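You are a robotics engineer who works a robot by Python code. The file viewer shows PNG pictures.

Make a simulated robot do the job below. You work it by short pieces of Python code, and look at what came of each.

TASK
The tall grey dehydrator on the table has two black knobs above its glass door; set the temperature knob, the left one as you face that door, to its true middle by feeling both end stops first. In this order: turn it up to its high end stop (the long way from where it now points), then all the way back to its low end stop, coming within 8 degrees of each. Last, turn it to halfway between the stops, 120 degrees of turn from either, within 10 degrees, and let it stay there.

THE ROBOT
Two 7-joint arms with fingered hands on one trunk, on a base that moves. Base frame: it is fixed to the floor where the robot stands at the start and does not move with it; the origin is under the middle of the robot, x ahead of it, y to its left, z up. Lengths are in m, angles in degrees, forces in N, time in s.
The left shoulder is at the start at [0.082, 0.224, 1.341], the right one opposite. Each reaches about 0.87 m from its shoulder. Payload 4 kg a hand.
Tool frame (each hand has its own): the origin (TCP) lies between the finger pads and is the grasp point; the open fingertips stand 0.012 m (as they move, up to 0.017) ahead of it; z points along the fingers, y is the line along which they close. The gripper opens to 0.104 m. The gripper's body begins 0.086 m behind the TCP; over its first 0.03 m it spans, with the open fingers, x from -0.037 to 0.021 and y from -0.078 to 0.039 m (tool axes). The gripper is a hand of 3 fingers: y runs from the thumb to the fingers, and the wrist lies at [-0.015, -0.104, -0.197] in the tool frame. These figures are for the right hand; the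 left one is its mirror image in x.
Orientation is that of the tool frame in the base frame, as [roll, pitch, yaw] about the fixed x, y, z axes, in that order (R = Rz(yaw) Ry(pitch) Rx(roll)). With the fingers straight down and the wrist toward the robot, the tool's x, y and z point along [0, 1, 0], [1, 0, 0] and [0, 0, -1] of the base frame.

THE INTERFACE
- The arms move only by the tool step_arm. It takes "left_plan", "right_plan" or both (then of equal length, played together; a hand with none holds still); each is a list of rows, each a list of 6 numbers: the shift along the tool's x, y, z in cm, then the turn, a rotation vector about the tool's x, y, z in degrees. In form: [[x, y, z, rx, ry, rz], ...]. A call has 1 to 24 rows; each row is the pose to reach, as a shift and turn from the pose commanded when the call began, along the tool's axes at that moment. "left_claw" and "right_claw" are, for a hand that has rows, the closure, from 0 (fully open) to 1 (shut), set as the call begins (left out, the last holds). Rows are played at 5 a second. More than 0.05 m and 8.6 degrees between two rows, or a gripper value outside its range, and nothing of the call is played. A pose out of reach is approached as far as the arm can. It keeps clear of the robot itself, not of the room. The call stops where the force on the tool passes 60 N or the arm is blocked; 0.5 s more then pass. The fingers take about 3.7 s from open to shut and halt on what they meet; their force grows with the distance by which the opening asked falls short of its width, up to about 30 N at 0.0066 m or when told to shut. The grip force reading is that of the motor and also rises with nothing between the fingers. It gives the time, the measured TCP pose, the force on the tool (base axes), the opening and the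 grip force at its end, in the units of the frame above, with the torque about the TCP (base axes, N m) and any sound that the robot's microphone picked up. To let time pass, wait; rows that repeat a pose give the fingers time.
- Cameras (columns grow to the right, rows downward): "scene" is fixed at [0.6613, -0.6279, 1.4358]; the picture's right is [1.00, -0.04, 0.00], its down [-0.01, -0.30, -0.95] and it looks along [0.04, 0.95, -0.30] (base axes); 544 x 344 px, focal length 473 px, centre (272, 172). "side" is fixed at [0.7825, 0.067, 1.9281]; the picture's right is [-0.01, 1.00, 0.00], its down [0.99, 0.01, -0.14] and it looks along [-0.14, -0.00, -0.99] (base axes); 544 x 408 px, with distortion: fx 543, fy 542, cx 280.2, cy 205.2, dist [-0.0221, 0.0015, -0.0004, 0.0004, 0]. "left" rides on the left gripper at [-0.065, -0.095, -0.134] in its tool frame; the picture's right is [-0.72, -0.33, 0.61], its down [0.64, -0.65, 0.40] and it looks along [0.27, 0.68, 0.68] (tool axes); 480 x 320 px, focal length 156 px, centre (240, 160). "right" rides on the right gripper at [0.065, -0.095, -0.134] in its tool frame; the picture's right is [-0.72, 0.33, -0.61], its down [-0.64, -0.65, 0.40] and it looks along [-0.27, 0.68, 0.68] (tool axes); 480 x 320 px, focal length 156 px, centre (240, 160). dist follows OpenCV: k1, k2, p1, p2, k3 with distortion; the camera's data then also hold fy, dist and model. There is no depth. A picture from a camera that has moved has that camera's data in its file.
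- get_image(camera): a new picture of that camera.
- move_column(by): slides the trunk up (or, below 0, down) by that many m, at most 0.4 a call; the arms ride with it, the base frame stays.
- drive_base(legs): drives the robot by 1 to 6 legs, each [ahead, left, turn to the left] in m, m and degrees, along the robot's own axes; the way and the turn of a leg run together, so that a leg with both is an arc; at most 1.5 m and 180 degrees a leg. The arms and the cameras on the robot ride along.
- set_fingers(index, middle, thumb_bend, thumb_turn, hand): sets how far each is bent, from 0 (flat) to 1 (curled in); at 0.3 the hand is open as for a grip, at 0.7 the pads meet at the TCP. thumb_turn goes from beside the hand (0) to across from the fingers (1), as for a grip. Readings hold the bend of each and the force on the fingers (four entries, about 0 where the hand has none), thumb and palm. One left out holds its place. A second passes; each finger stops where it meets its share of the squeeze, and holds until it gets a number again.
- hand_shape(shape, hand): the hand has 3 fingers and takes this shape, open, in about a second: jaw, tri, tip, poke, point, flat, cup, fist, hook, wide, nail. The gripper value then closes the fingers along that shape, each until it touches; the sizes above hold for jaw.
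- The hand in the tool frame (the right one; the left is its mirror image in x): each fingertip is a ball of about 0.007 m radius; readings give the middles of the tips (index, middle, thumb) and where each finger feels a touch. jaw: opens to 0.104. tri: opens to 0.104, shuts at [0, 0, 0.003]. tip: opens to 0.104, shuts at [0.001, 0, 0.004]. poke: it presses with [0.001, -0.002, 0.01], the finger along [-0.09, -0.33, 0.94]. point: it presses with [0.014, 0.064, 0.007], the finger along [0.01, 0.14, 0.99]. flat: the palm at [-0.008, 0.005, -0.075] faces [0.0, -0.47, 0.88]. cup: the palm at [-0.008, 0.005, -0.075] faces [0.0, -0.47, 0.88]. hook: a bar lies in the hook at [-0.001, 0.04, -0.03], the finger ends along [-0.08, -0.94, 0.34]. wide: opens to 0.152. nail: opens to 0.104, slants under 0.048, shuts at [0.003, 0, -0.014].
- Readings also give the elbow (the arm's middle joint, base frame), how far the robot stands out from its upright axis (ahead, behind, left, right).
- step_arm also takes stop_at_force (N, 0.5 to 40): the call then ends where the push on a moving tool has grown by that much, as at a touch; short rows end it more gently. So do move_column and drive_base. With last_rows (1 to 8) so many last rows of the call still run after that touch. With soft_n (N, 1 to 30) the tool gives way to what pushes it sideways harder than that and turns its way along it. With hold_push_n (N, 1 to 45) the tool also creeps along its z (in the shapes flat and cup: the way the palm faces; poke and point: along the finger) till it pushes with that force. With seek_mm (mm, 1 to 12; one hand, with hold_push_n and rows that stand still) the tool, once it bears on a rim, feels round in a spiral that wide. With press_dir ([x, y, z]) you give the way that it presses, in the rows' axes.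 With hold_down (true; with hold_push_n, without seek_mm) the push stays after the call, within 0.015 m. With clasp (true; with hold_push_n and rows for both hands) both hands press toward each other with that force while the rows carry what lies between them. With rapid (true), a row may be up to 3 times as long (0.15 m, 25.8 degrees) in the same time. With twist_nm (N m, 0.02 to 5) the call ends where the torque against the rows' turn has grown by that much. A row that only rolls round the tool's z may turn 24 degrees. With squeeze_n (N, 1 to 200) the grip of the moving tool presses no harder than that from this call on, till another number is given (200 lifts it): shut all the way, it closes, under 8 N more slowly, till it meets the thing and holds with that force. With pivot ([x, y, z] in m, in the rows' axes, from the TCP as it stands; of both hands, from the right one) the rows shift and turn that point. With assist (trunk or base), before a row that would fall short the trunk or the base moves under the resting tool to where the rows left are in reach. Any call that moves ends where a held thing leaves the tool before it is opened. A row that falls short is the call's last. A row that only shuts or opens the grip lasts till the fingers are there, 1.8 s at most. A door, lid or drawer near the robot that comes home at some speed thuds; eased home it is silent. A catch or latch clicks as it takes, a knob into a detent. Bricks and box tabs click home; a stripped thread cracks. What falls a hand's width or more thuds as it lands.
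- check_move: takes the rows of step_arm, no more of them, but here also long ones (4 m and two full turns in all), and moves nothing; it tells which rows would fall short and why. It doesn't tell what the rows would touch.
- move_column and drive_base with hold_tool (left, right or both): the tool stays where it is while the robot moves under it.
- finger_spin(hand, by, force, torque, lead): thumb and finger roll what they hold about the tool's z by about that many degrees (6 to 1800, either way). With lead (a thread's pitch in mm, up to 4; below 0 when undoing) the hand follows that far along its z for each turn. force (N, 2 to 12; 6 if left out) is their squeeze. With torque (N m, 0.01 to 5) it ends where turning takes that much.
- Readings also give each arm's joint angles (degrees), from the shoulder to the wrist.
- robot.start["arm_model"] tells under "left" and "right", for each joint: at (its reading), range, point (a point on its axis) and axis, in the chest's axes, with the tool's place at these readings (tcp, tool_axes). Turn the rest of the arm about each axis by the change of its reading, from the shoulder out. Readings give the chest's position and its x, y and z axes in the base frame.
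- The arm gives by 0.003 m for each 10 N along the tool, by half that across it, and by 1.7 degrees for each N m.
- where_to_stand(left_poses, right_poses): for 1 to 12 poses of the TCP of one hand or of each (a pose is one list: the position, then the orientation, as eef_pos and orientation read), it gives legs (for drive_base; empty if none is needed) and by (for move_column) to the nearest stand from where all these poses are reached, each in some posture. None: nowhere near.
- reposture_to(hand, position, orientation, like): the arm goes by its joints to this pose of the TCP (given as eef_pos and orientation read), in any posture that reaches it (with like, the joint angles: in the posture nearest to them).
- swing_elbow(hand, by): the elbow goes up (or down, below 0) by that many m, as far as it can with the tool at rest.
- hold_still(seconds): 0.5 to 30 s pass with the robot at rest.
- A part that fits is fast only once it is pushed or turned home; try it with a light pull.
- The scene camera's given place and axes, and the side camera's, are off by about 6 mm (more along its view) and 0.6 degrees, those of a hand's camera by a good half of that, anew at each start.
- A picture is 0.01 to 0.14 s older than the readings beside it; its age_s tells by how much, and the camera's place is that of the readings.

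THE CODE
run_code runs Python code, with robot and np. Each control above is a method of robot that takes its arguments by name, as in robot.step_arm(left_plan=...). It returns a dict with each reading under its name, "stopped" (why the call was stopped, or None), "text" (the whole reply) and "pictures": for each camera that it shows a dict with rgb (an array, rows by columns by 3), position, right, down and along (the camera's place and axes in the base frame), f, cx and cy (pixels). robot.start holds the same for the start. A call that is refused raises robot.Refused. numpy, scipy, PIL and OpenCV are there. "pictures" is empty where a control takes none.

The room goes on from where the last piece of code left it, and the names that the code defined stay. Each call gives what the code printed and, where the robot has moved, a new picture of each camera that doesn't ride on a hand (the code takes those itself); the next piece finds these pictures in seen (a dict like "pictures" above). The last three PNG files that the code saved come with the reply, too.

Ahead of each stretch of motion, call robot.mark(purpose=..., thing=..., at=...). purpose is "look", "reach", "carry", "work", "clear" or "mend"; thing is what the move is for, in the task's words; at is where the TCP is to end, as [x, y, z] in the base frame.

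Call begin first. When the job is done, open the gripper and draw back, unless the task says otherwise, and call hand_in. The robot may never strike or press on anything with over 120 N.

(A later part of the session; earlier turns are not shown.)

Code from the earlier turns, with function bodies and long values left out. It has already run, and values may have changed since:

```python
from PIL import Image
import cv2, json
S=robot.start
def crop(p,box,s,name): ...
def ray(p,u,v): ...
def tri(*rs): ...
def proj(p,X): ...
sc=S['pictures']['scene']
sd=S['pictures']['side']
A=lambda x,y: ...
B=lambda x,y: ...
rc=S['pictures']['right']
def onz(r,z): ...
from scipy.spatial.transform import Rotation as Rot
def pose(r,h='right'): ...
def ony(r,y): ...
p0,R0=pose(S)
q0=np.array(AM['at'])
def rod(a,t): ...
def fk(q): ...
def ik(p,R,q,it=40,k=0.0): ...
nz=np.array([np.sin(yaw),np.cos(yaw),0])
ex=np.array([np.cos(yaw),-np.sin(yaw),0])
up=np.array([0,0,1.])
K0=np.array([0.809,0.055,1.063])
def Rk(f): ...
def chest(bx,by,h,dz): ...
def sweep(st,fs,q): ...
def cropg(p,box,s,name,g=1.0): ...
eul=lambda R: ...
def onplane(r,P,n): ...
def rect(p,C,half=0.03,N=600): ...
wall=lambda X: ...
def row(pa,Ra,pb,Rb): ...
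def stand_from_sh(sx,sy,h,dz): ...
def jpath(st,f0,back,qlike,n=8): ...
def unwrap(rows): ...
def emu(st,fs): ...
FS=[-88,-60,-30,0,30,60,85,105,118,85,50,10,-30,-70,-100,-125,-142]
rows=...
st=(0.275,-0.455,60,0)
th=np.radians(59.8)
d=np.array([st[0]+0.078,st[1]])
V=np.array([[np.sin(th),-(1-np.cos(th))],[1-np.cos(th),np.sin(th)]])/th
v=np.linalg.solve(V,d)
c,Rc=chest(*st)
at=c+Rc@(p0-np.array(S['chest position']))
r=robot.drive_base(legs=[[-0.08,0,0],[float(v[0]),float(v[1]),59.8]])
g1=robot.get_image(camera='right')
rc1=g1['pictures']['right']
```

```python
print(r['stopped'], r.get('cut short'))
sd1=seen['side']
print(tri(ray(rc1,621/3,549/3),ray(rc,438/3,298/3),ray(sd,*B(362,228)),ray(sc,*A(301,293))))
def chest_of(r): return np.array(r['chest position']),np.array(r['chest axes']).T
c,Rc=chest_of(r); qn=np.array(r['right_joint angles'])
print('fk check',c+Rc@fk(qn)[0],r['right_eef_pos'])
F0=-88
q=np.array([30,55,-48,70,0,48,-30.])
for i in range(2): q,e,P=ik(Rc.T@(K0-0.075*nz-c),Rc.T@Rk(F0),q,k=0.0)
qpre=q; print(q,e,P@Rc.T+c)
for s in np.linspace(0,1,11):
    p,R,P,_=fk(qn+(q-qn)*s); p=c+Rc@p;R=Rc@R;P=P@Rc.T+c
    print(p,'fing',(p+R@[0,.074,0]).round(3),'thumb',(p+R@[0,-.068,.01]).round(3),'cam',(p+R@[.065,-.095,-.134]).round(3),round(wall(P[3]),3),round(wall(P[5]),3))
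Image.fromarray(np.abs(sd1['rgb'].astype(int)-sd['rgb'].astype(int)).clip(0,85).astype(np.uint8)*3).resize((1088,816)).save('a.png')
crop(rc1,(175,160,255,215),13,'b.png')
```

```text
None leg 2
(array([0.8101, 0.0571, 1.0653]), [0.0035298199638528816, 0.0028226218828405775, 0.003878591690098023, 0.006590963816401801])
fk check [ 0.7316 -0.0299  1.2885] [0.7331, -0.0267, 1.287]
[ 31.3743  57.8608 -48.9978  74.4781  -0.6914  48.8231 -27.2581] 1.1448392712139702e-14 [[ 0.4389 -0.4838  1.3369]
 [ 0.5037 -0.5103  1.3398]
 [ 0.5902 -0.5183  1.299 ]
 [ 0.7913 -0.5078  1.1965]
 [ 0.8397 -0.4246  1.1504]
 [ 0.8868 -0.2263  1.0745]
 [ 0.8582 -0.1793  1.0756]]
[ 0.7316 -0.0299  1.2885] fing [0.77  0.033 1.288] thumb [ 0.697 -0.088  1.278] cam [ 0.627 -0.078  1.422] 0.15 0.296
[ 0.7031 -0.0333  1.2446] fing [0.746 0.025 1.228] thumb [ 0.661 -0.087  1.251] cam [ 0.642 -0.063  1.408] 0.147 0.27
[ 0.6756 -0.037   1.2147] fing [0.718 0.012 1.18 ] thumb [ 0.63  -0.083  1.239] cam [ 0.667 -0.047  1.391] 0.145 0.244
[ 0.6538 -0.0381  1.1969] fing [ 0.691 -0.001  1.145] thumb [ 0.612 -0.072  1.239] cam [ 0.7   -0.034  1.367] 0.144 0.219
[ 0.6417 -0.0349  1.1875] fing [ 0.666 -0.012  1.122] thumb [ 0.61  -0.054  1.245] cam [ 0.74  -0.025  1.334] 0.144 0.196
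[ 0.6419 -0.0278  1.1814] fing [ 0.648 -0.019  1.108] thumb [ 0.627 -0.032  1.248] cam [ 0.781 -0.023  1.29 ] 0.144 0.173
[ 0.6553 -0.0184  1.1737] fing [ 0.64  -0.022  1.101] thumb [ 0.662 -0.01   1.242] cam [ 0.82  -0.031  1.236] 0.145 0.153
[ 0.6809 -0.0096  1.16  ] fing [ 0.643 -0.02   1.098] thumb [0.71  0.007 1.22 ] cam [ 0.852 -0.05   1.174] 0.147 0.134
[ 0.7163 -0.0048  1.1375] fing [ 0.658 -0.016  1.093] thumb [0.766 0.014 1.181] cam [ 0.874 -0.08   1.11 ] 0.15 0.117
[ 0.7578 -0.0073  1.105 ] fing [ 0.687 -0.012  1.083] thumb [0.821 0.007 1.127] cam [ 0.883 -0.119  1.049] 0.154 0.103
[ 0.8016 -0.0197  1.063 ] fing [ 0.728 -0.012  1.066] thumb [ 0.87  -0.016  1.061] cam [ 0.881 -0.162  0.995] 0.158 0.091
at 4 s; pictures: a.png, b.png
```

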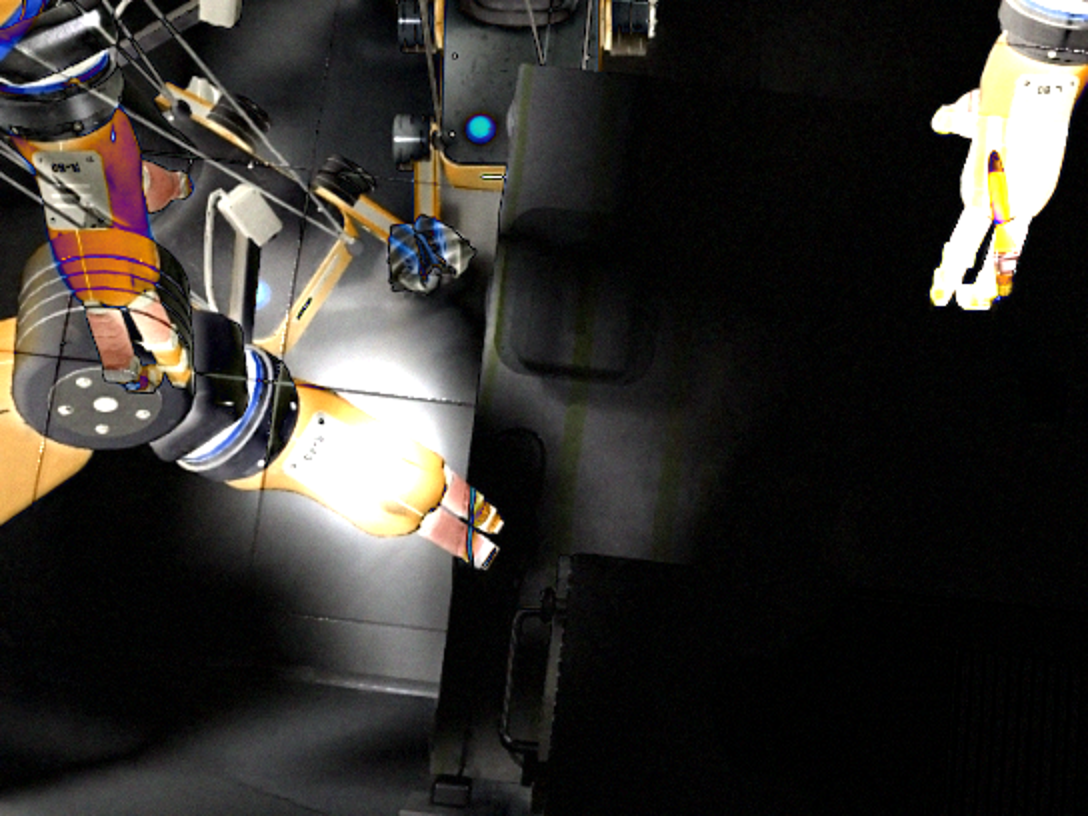

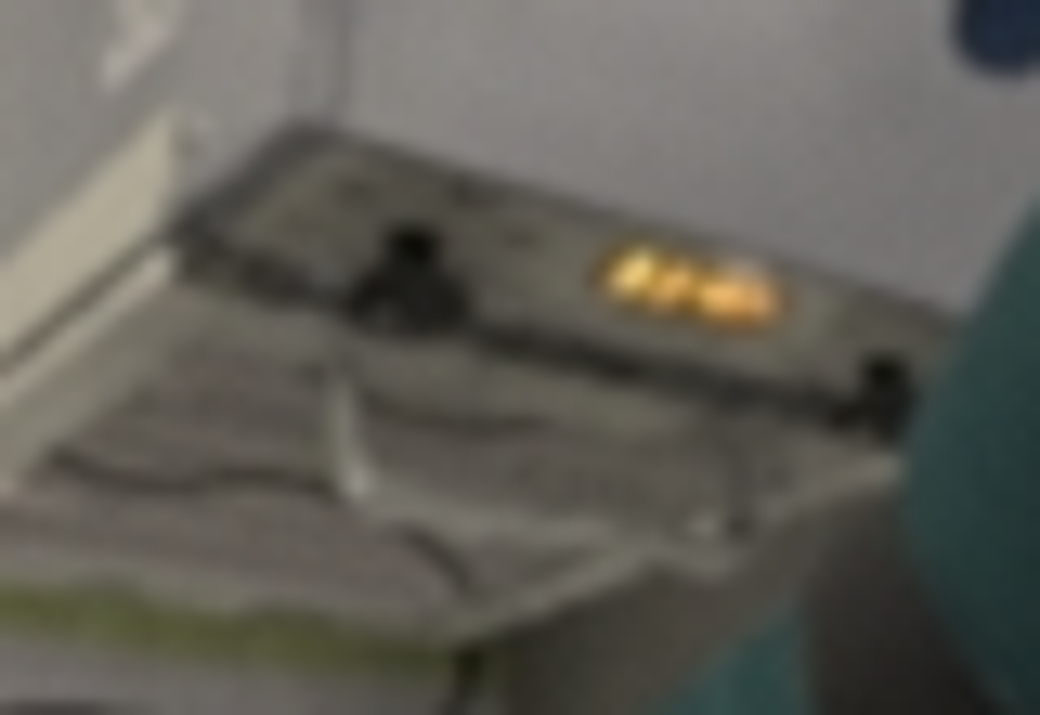

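```python
K0=np.array([0.809,0.056,1.064])
fl=lambda a:[float(x) for x in a]
robot.mark(purpose="reach",thing="temperature knob",at=fl(K0))
pc=K0-0.07*nz; Rcm=Rk(F0)
try:
    r=robot.reposture_to(hand='right',position=fl(pc),orientation=fl(eul(Rcm)),like=fl(qpre))
    print('\n'.join(l for l in r['text'].split('\n') if not l.startswith('left')))
except robot.Refused as e: print('refused',e)
g2=robot.get_image(camera='right'); rc2=g2['pictures']['right']
Image.fromarray(rc2['rgb']).resize((1440,960),Image.BICUBIC).save('a.png')
```

```text
time_s: 8.2
right_eef_pos: [0.8026, -0.014, 1.0645]
right_orientation: [91.0, 88.1, 175.2]
right_wrist_force: [0.1, 0.5, 0.9]
right_moment: [-0.01, 0.0, 0.02]
right_gripper_width: 0.1038
right_finger_force: 0.1
right_shape: jaw
right_bend: [0.3, 0.3, 0.3, 0.97]
right_finger forces: [0.0, 0.0, 0.0, 0.0, 0.0, 0.0]
right_fingertips: [[0.0059, 0.0581, 0.0035], [-0.0117, 0.0594, 0.0032], [-0.0003, -0.059, 0.0023]]
right_joint angles: [31.2, 57.1, -47.4, 74.9, -2.8, 47.8, -25.8]
right_elbow: [0.792, -0.5047, 1.192]
trunk travel left (down, up): [-0.752, 0.188]
robot x, y, heading: [0.2731, -0.461, 58.9]
stands out: [0.697, 0.338, 0.584, 0.54]
chest position: [0.2727, -0.4618, 1.3361]
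chest axes: [[0.5172, 0.8559, -0.0023], [-0.8559, 0.5172, -0.0001], [0.0011, 0.002, 1.0]]
at 8 s; pictures: scene, side, a.png
```

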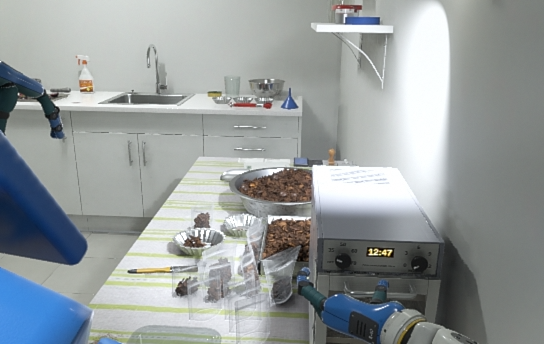

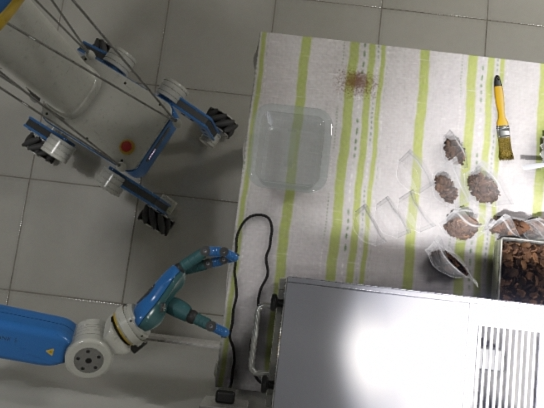

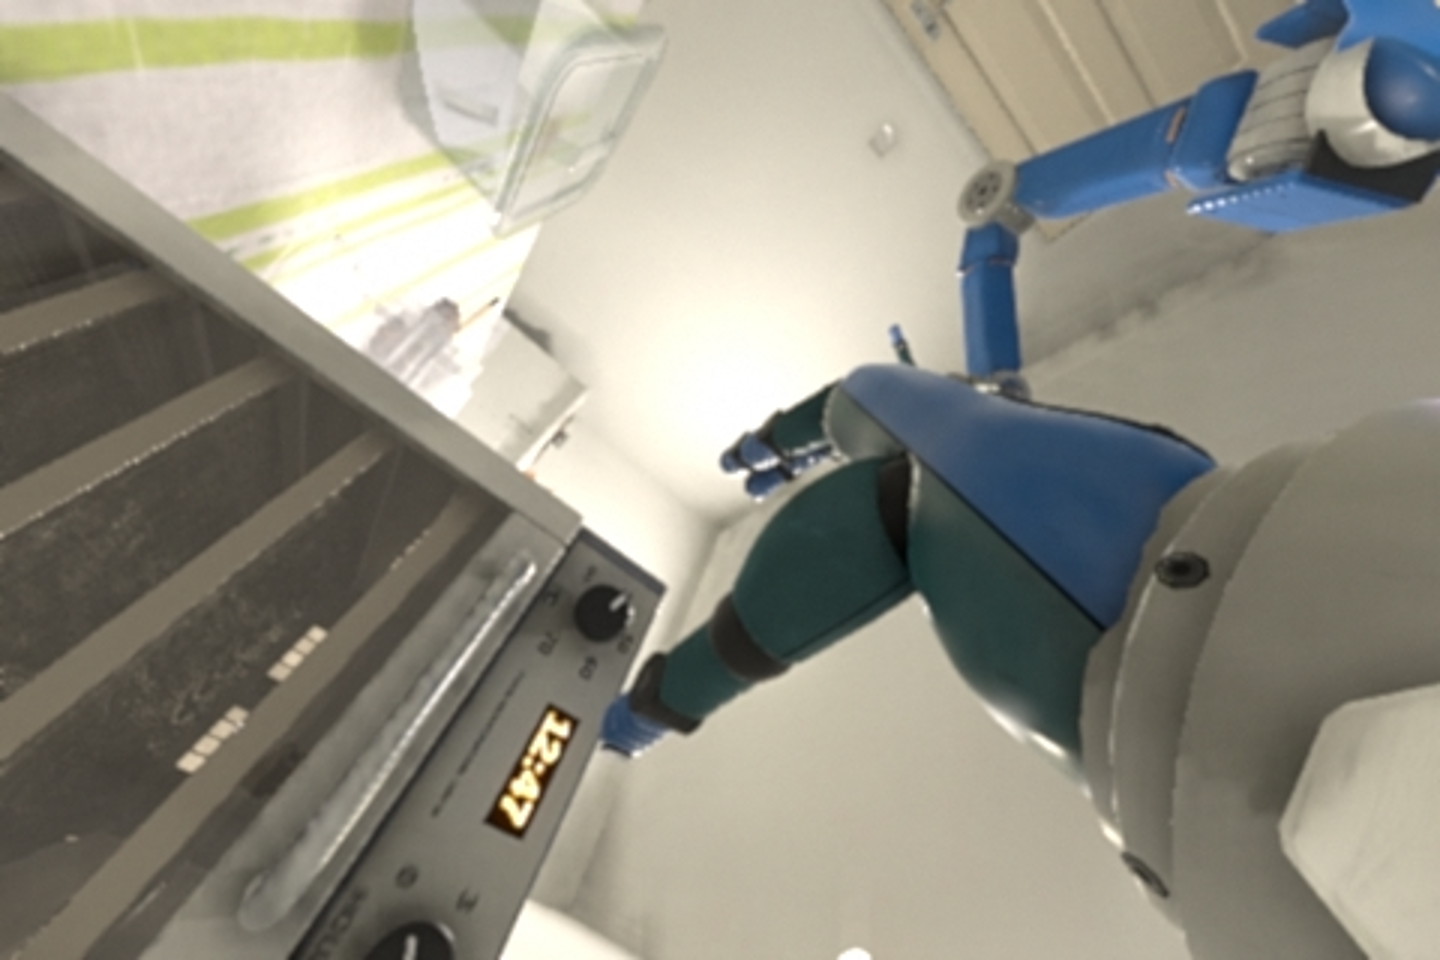

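```python
sc2=seen['scene']; sd2=seen['side']; r2=r
def over(p,box,s,name,r,extra=(),g=0.7):
    a=(255*(np.asarray(p['rgb'])/255.)**g).astype(np.uint8)
    im=Image.fromarray(a).crop(box); im=np.array(im.resize((im.width*s,im.height*s),Image.BICUBIC))
    P,R=pose(r); T=lambda X:tuple(int(round(v)) for v in (proj(p,X)-box[:2])*s)
    for t in r['right_fingertips']:
        X=P+R@np.array(t); z=(X-p['position'])@p['along']
        cv2.circle(im,T(X),int(0.007*p['f']/z*s),(255,255,0),1)
    for C in extra:
        for dd,col in ((0,(255,0,0)),(0.009,(0,255,0))):
            pl=np.array([T(C+dd*nz+0.0125*(np.cos(t)*ex+np.sin(t)*up)) for t in np.linspace(0,2*np.pi,40)],np.int32)
            cv2.polylines(im,[pl],True,col,1)
    Image.fromarray(im).save(name)
over(sd2,(180,235,300,350),8,'a.png',r,[K0])
over(sc2,(285,235,405,320),9,'b.png',r,[K0])
over(rc2,(165,135,275,260),8,'c.png',r,[K0])
```

```text
at 8 s; pictures: a.png, b.png, c.png
```

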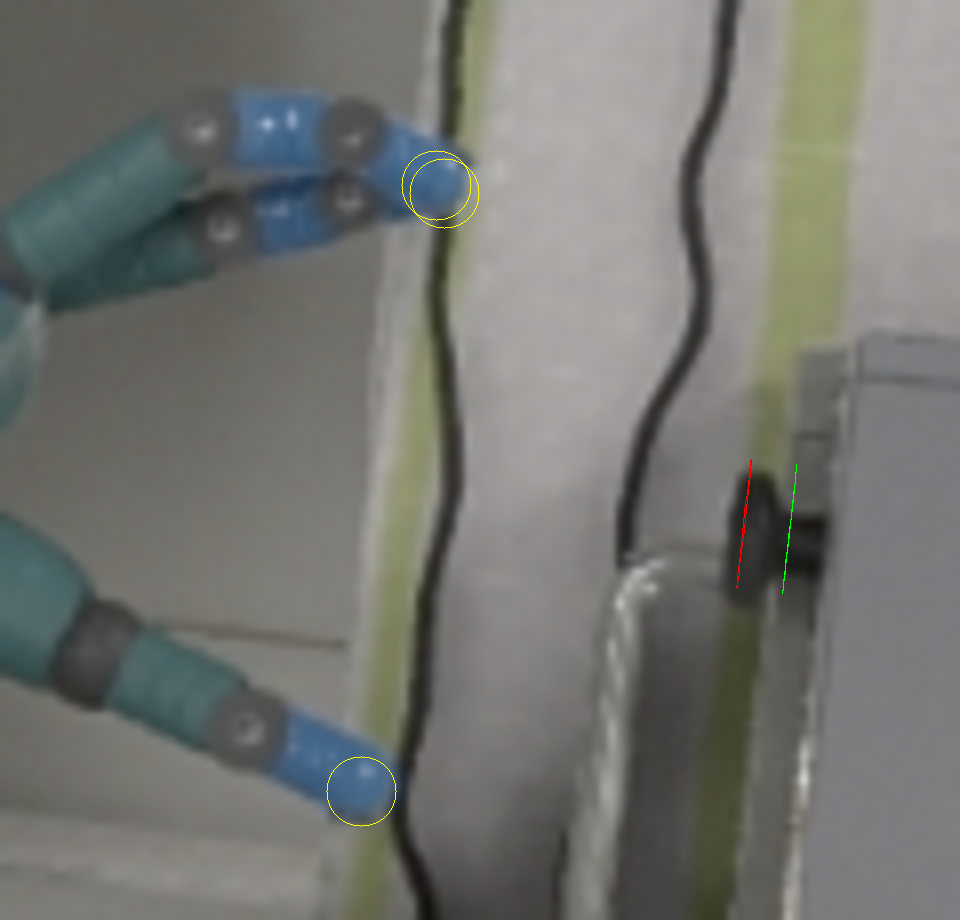

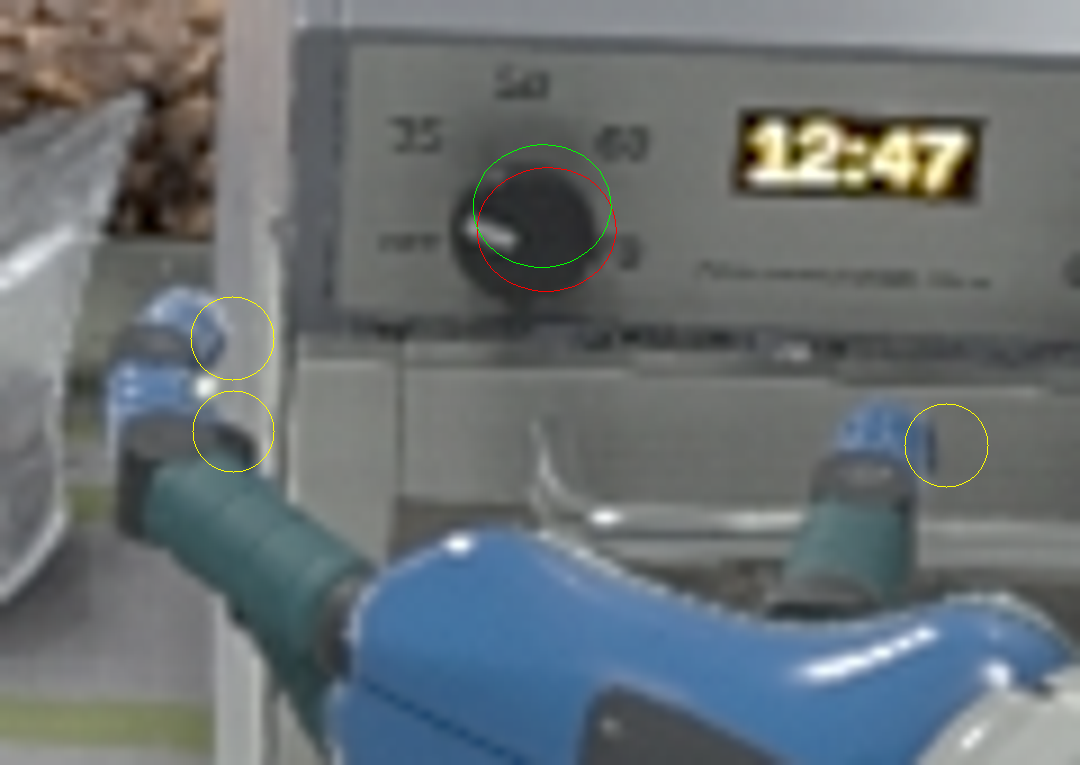

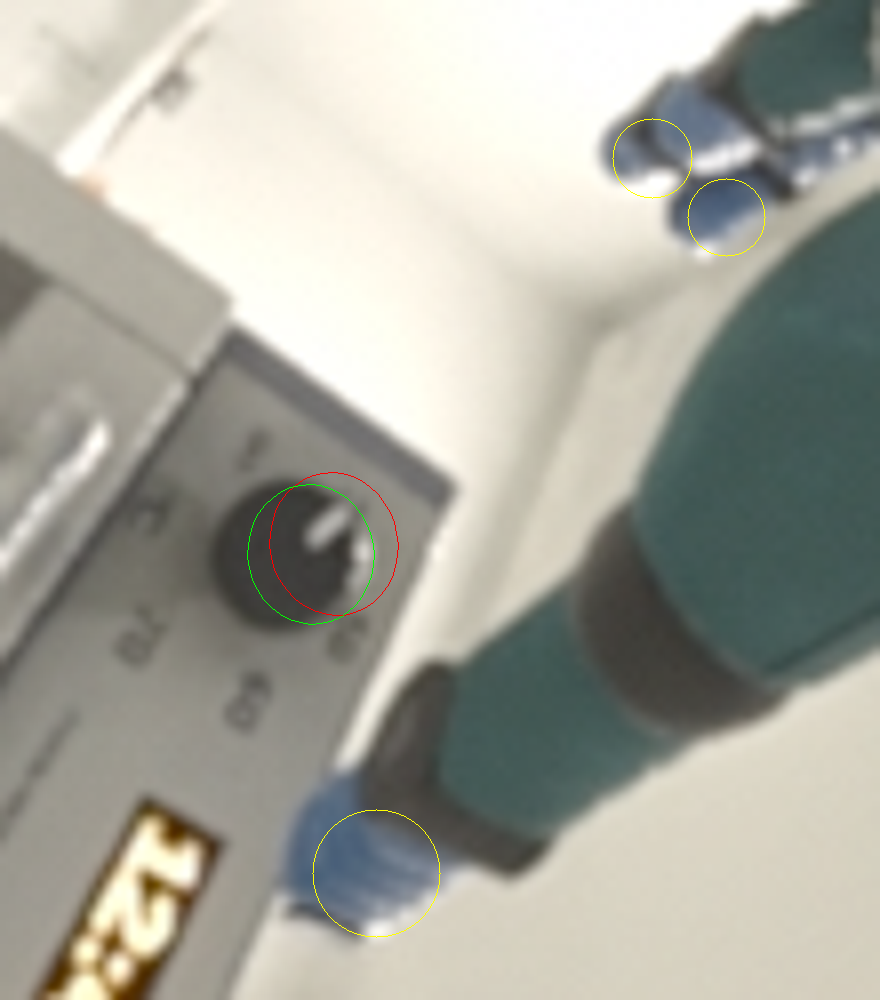

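```python
from scipy.optimize import least_squares
cs=lambda x,y:(180+x/8,235+y/8); cc=lambda x,y:(285+x/9,235+y/9); ch=lambda x,y:(165+x/8,135+y/8)
c0_=lambda x,y:(110+x/12,60+y/12); c1_=lambda x,y:(175+x/13,160+y/13)
def tips(r):
    P,R=pose(r); return [P+R@np.array(t) for t in r['right_fingertips']]
t2=tips(r2); t0=tips(S)
known=[('sd',sd2,t2[1],cs(436,178)),('sd',sd2,t2[2],cs(362,785)),('sc',sc2,t2[1],cc(184,328)),('sc',sc2,t2[2],cc(890,441)),
('rc',rc2,t2[0],ch(640,156)),('rc',rc2,t2[1],ch(709,214)),('rc',rc2,t2[2],ch(350,868)),
('sc',sc,t0[2],(440/3,537/3)),('sc',sc,t0[1],(790/3,550/3)),('sd',sd,t0[0],(222/2.5,467/2.5)),('sd',sd,t0[2],(223/2.5,231/2.5))]
obs={'knob':[('sd',sd2,cs(752,537)),('sc',sc2,cc(524,232)),('rc',rc2,ch(294,556)),('rc',rc,c0_(430,472)),('rc',rc1,c1_(410,300))],
'corner':[('sd',sd2,cs(860,333)),('sc',sc2,cc(297,28)),('rc',rc2,ch(460,487)),('rc',rc,c0_(205,368)),('rc',rc1,c1_(295,122))],
'cornerR':[('sc',sc,A(1008,160)),('rc',rc,c0_(918,152))],
'knobR':[('sd',sd,B(311,798)),('sc',sc,A(836,308)),('rc',rc,c0_(820,320))],
'dispTL':[('sc',sc2,cc(738,107)),('rc',rc2,ch(220,843))],
'dispBL':[('sc',sc2,cc(732,193)),('rc',rc2,ch(146,797))],
'handleL':[('sd',sd,B(272,262)),('sc',sc,A(345,512)),('rc',rc2,ch(100,425))]}
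names=list(obs); cams=['sd','sc','rc']
def projc(p,d,X):
    Rm=np.array([p['right'],p['down'],p['along']]); v=Rot.from_rotvec(d[3:]).as_matrix()@(Rm@(X-p['position'])-d[:3])
    x,y=v[0]/v[2],v[1]/v[2]
    if 'dist' in p: k=1+p['dist'][0]*(x*x+y*y); x*=k;y*=k
    return np.array([p['cx']+p['f']*x,p['cy']+p.get('fy',p['f'])*y])
def resid(z):
    D={c:z[6*i:6*i+6] for i,c in enumerate(cams)}; X={n:z[18+3*i:21+3*i] for i,n in enumerate(names)}; e=[]
    for c in cams: s=0.55 if c=='rc' else 1; e+=list(D[c]/(s*np.array([.004,.004,.007,.007,.007,.007])))
    for c,p,Xk,uv in known: e+=list((projc(p,D[c],Xk)-uv)/0.7)
    for n in names:
        for c,p,uv in obs[n]: e+=list((projc(p,D[c],X[n])-uv)/(1.5 if n=='handleL' else 0.5))
    return np.array(e)
z0=np.r_[np.zeros(18),np.concatenate([tri(*[ray(p,*uv) for c,p,uv in obs[n]])[0] for n in names])]
so=least_squares(resid,z0,x_scale=0.005); cov=np.linalg.inv(so.jac.T@so.jac)
D={c:so.x[6*i:6*i+6] for i,c in enumerate(cams)}; X={n:so.x[18+3*i:21+3*i] for i,n in enumerate(names)}
print(D); print(X); print(np.sqrt(np.diag(cov))[18:21], so.fun.round(1))
for a,b in (('knob','knobR'),('corner','cornerR')): d=X[b]-X[a]; print(np.degrees(np.arctan2(-d[1],d[0])),d)
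def fix(p,c):
    Rm=np.array([p['right'],p['down'],p['along']]); q=dict(p); q['position']=p['position']+Rm.T@D[c][:3]
    q['right'],q['down'],q['along']=Rot.from_rotvec(D[c][3:]).as_matrix()@Rm; return q
sdf=fix(sd,'sd'); a=onz(ray(sdf,718/2.5,692/2.5),1.093); b=onz(ray(sdf,1250/2.5,748/2.5),1.093); print('long edge yaw',np.degrees(np.arctan2((b-a)[0],(b-a)[1])))
a=onz(ray(sdf,*B(470,50)),1.093); b=onz(ray(sdf,*B(370,960)),1.093); print('front edge yaw',np.degrees(np.arctan2(-(b-a)[1],(b-a)[0])))
```

```text
{'sd': array([-0.0002,  0.0015,  0.0028,  0.0011, -0.001 , -0.0006]), 'sc': array([-0.002 , -0.0034, -0.0081,  0.0034, -0.0108,  0.0069]), 'rc': array([ 0.0027, -0.0003, -0.0004,  0.0043,  0.0014,  0.0027])}
{'knob': array([0.8141, 0.0583, 1.0622]), 'corner': array([0.7747, 0.0791, 1.093 ]), 'cornerR': array([0.9808, 0.0581, 1.0922]), 'knobR': array([0.9385, 0.0455, 1.0612]), 'dispTL': array([0.856 , 0.0714, 1.08  ]), 'dispBL': array([0.8558, 0.0686, 1.0638]), 'handleL': array([0.8225, 0.032 , 1.0181])}
[0.0005 0.0007 0.0007] [-0.1  0.4  0.4  0.2 -0.1 -0.1 -0.5 -0.8 -1.2  0.5 -1.5  1.   1.2 -0.1
 -0.1  1.1  0.4  0.7 -0.8 -0.8 -0.7 -0.8  0.5  0.9 -0.1  0.3 -0.4 -0.3
  0.5 -0.   0.4 -0.3  0.1 -0.  -0.9 -0.6 -0.3 -0.4  0.2  0.7  0.1  0.4
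 -0.4 -0.4 -0.1  0.4 -0.5  0.3 -0.6  1.   0.7  0.7  0.6  0.6  1.1 -0.9
 -0.1 -0.8 -0.6  0.4 -0.   0.1  0.1 -0.1  0.4 -0.   0.1 -0.4  0.3  1.1
 -0.1  0.1 -0.   0.1  0.3 -0.1  0.  -0.2 -0.4 -0.7  0.2 -0.5 -0.4  0.1]
5.87638481152154 [ 0.1244 -0.0128 -0.001 ]
5.796309632163056 [ 0.2061 -0.0209 -0.0008]
long edge yaw 5.3349420388779585
front edge yaw 5.698869155947489
at 8 s; pictures: none, as the robot has not moved
```

```python
KC=X['knob'].copy()
OFF=np.array([-0.0015,0,0.007])
def show(r):
    print('\n'.join(l for l in r['text'].split('\n') if not l.startswith(('left','trunk','stands','chest','right_shape'))),'| stopped:',r['stopped'])
pg=KC-Rk(F0)@OFF
robot.mark(purpose="reach",thing="temperature knob",at=fl(pg))
ss=[0.06,0.17,0.3,0.43,0.56,0.68,0.79,0.88,0.94,0.98,1.0]
r=robot.step_arm(right_plan=[row(pc,Rcm,pc+(pg-pc)*s,Rcm) for s in ss],right_claw=0.6,stop_at_force=6)
show(r); pc=pg.copy(); r3=r
rc3=robot.get_image(camera='right')['pictures']['right']
sd3=robot.get_image(camera='side')['pictures']['side']; sc3=robot.get_image(camera='scene')['pictures']['scene']
KF=KC-0.0045*nz
over(fix(sd3,'sd'),(210,260,310,345),10,'a.png',r,[KF])
over(fix(sc3,'sc'),(300,230,400,310),10,'b.png',r,[KF])
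over(fix(rc3,'rc'),(175,140,285,240),9,'c.png',r,[KF])
```

```text
time_s: 11.6
right_eef_pos: [0.8132, 0.0525, 1.0608]
right_orientation: [91.1, 88.2, 175.2]
right_wrist_force: [0.3, -0.6, -0.5]
right_moment: [0.0, -0.01, -0.02]
right_gripper_width: 0.0422
right_finger_force: 0.0
right_bend: [0.54, 0.54, 0.53, 1.0]
right_finger forces: [0.0, 0.0, 0.0, 0.0, 0.0, 0.0]
right_fingertips: [[0.0068, 0.0279, 0.0039], [-0.0104, 0.028, 0.0034], [0.0002, -0.0288, 0.0027]]
right_joint angles: [41.2, 47.1, -50.6, 58.0, -5.7, 51.9, -23.4]
right_elbow: [0.7784, -0.435, 1.1877]
right joints allow a turn about the tool's z of: [170.0, -70.0]
robot x, y, heading: [0.2731, -0.461, 58.9] | stopped: None
at 12 s; pictures: scene, side, a.png, b.png, c.png
```

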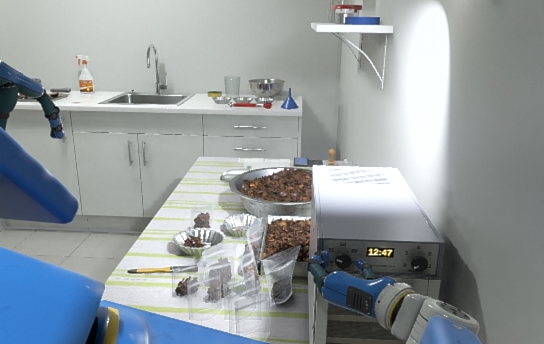

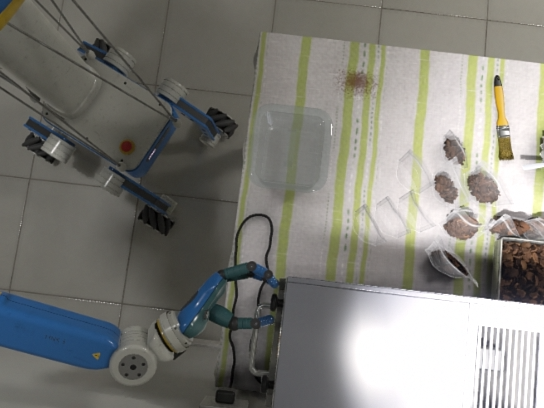

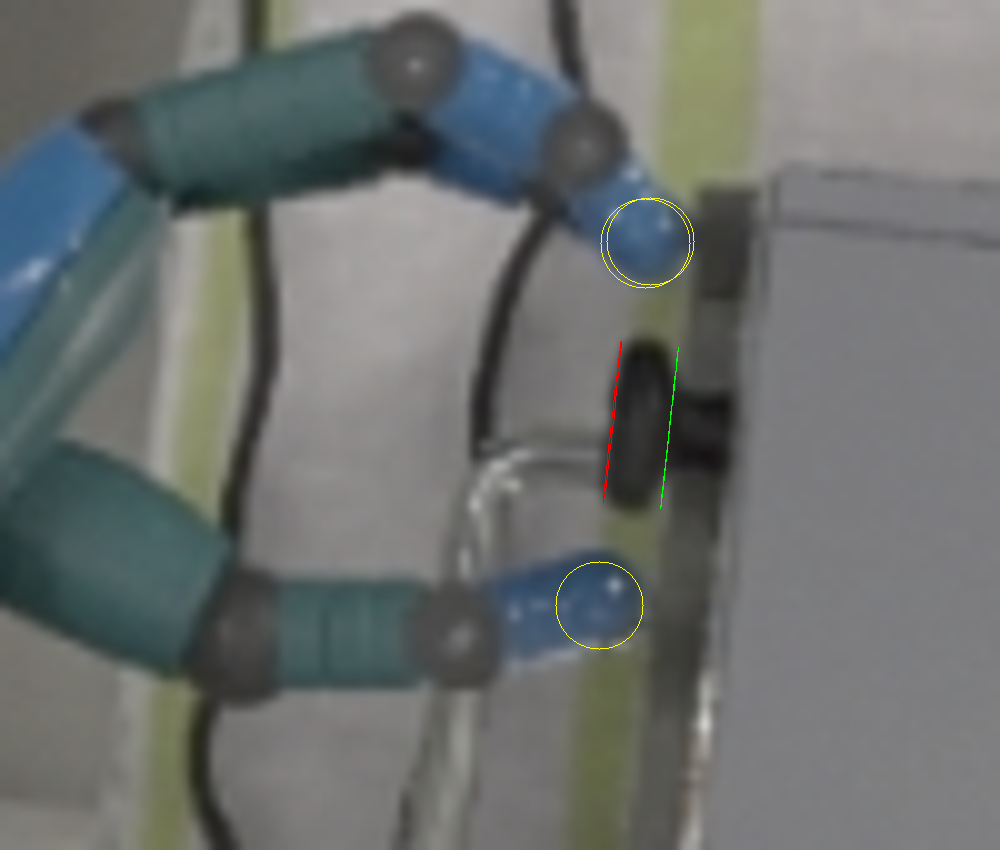

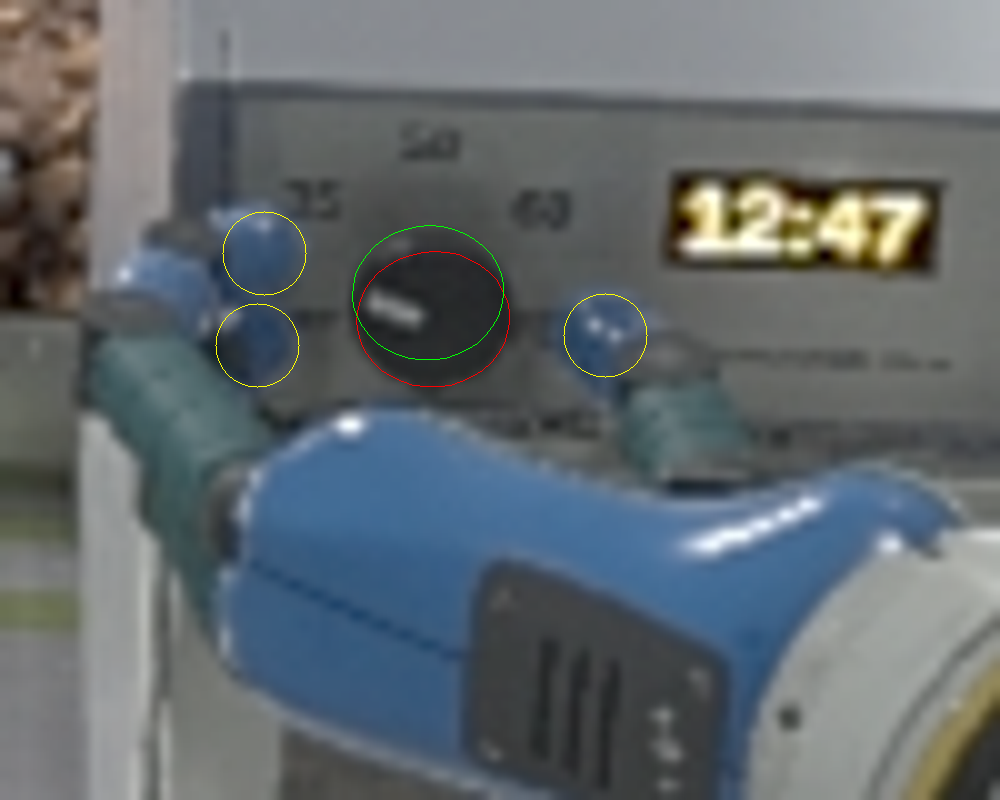

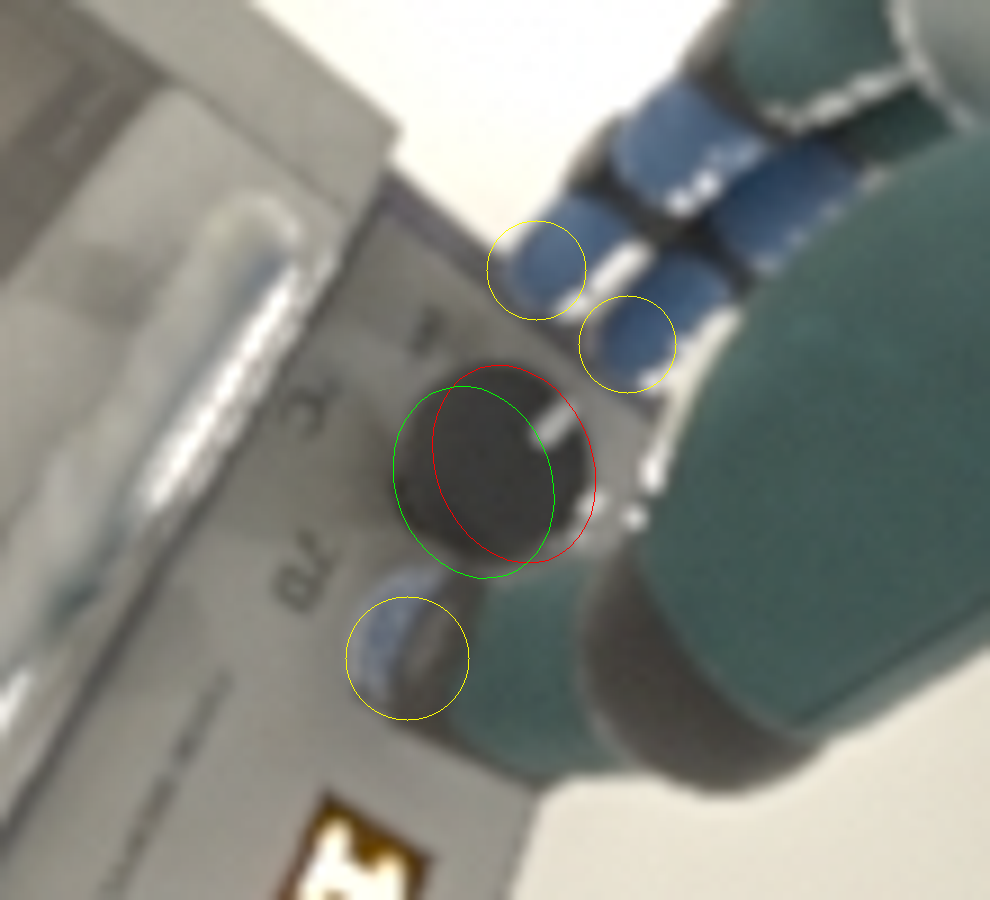

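```python
scf=fix(sc,'sc'); rc3f=fix(rc3,'rc'); rc2f=fix(rc2,'rc'); sd3f=fix(sd3,'sd')
KB=np.array([ex,nz,up])
loc=lambda Xw:1000*KB@(Xw-KC)
def ortho(p,C,a,b,ha,hb,s=12,g=0.7):
    U,V=np.meshgrid(np.arange(-ha*s,ha*s)/s/1000,-np.arange(-hb*s,hb*s)/s/1000)
    Xx=C+U[...,None]*a+V[...,None]*b-p['position']; z=Xx@p['along']; x=(Xx@p['right'])/z; y=(Xx@p['down'])/z
    if 'dist' in p: k=1+p['dist'][0]*(x*x+y*y); x=x*k;y=y*k
    u=p['cx']+p['f']*x; v=p['cy']+p.get('fy',p['f'])*y
    im=cv2.remap((255*(np.asarray(p['rgb'])/255.)**g).astype(np.uint8),(u-0.5).astype(np.float32),(v-0.5).astype(np.float32),cv2.INTER_CUBIC)
    for k in range(-hb//10*10,hb+1,10):
        cv2.line(im,(0,(hb-k)*s),(2*ha*s,(hb-k)*s),(255,80,80),1); cv2.putText(im,str(k),(2,(hb-k)*s-2),0,0.5,(255,255,0),1)
    for k in range(-ha//10*10,ha+1,10):
        cv2.line(im,((ha+k)*s,0),((ha+k)*s,2*hb*s),(255,80,80),1); cv2.putText(im,str(k),((ha+k)*s+2,14),0,0.5,(255,255,0),1)
    return im
Image.fromarray(np.hstack([ortho(sd3f,KC-0.02*nz,nz,-ex,35,55,9),ortho(sdf,KC-0.02*nz-0.044*up,nz,-ex,35,55,9)])).save('a.png')
Ch=KC-0.026*nz-0.04*up+0.03*ex
Image.fromarray(np.vstack([ortho(scf,Ch,ex,up,50,18,10),ortho(rc2f,Ch,ex,up,50,18,10),ortho(rc3f,Ch,ex,up,50,18,10)])).save('b.png')
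def turn_rows(angs,axis=np.array([0,0,1.]),piv=np.zeros(3)):
    return [fl(np.r_[100*(piv-rod(axis,np.radians(a))@piv),axis*a]) for a in angs]
print(robot.check_move(right_plan=turn_rows([40,80,120,150,170,180,190,200,210,150,100,50,0,-30,-45,-55,0,72]))['text'])
```

```text
every row is in reach
right fingertips at the last pose, as now bent (base frame): [[0.8, 0.057, 1.086], [0.817, 0.055, 1.091], [0.822, 0.054, 1.033]]
at 12 s; pictures: scene, side, a.png, b.png
```

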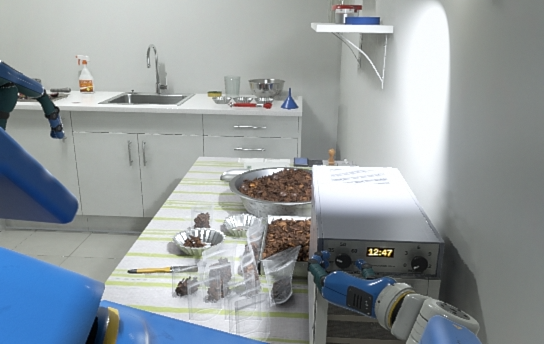

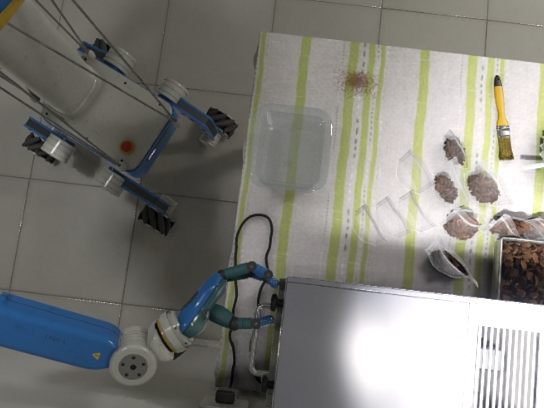

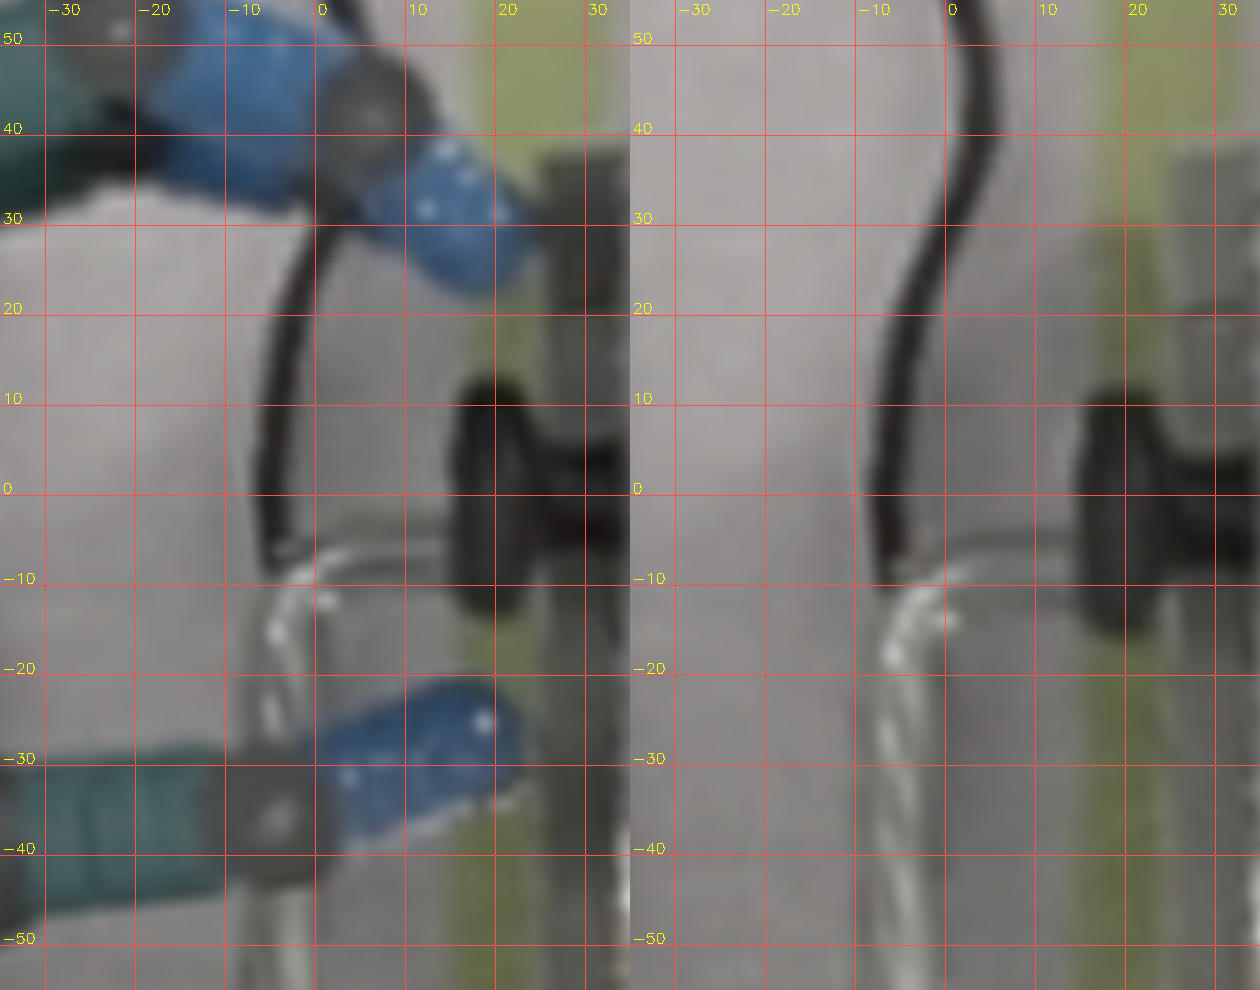

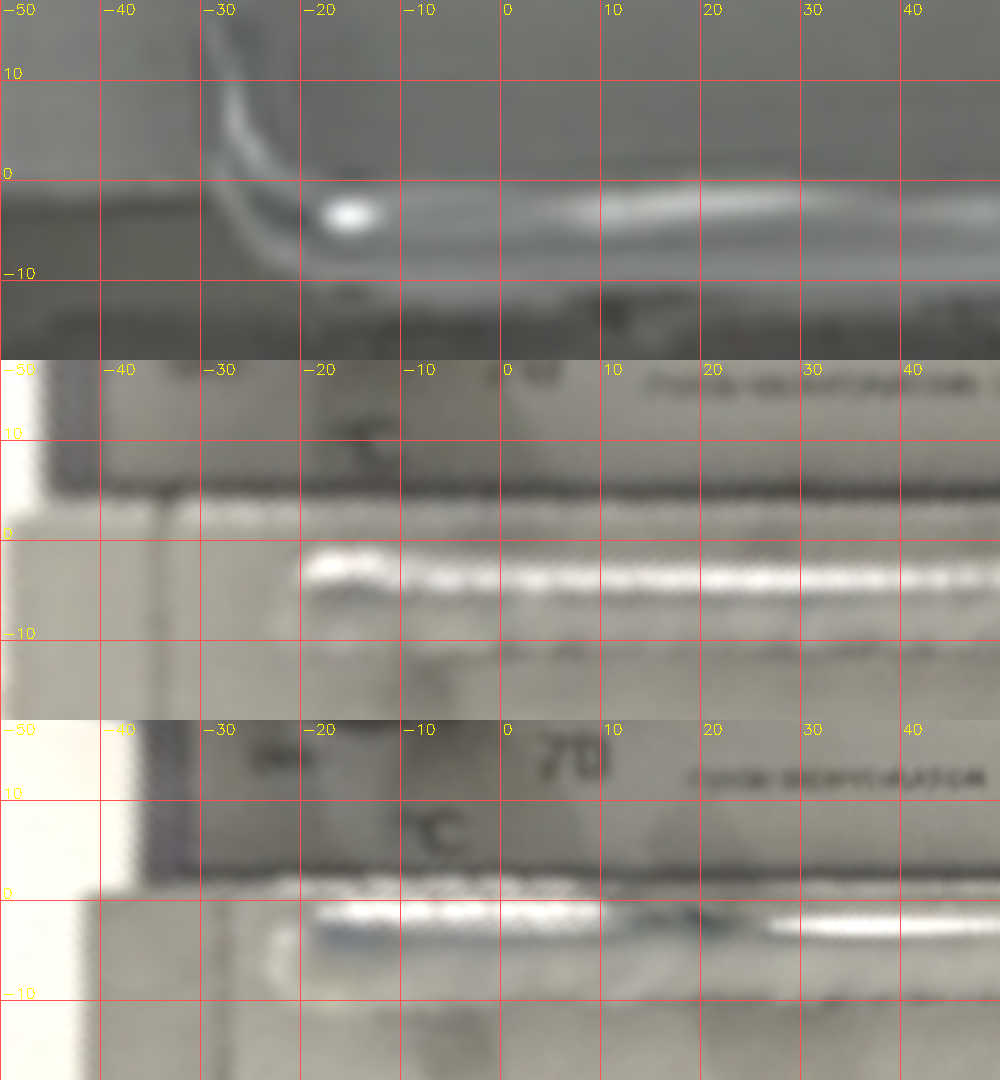

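```python
P,R=pose(r3); print('knob in tool',R.T@(KC-P))
d=np.array([-0.0005,0,0.0026])
robot.mark(purpose="reach",thing="temperature knob",at=fl(P+R@d))
r=robot.step_arm(right_plan=[fl(np.r_[100*d,0,0,0])]*5,right_claw=1.0,squeeze_n=15)
show(r); r4=r
def snap(r,tag=None):
    o={k:robot.get_image(camera=k)['pictures'][k] for k in ('right','side','scene')}
    over(fix(o['side'],'sd'),(210,260,310,345),8,'a.png',r,[KF])
    over(fix(o['scene'],'sc'),(300,225,400,305),8,'b.png',r,[])
    over(fix(o['right'],'rc'),(175,140,285,240),8,'c.png',r,[])
    return o
o4=snap(r)
P,R=pose(r); print('knob in tool',R.T@(KC-P),'axis in tool',R.T@nz)
```

```text
knob in tool [-0.0014 -0.0003  0.0059]
time_s: 13.9
right_eef_pos: [0.8137, 0.0536, 1.0612]
right_orientation: [87.0, 88.2, 171.4]
right_wrist_force: [-2.1, -2.8, 0.2]
right_mean force: [-0.99, -0.67, 0.19]
right_moment: [0.02, 0.01, 0.04]
right_gripper_width: 0.0177
right_finger_force: 15.2
right_bend: [0.63, 0.65, 0.61, 1.0]
right_finger forces: [7.2, 5.1, 0.0, 0.1, 8.6, 0.1]
right_fingertips: [[0.0071, 0.0151, 0.0041], [-0.0107, 0.0132, 0.0033], [-0.0002, -0.0187, 0.0029]]
right_touch: [[0.0044, 0.0115, 0.0057], [-0.0072, 0.0094, 0.0059], [0.0007, -0.0145, 0.0053]]
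right_joint angles: [41.6, 46.7, -50.7, 57.0, -5.8, 52.5, -23.3]
right_elbow: [0.7779, -0.4319, 1.1872]
right joints allow a turn about the tool's z of: [170.0, -270.0]
robot x, y, heading: [0.2731, -0.461, 58.9] | stopped: None
knob in tool [-0.0009  0.0001  0.0047] axis in tool [ 0.0016 -0.      1.    ]
at 14 s; pictures: scene, side, a.png, b.png, c.png
```

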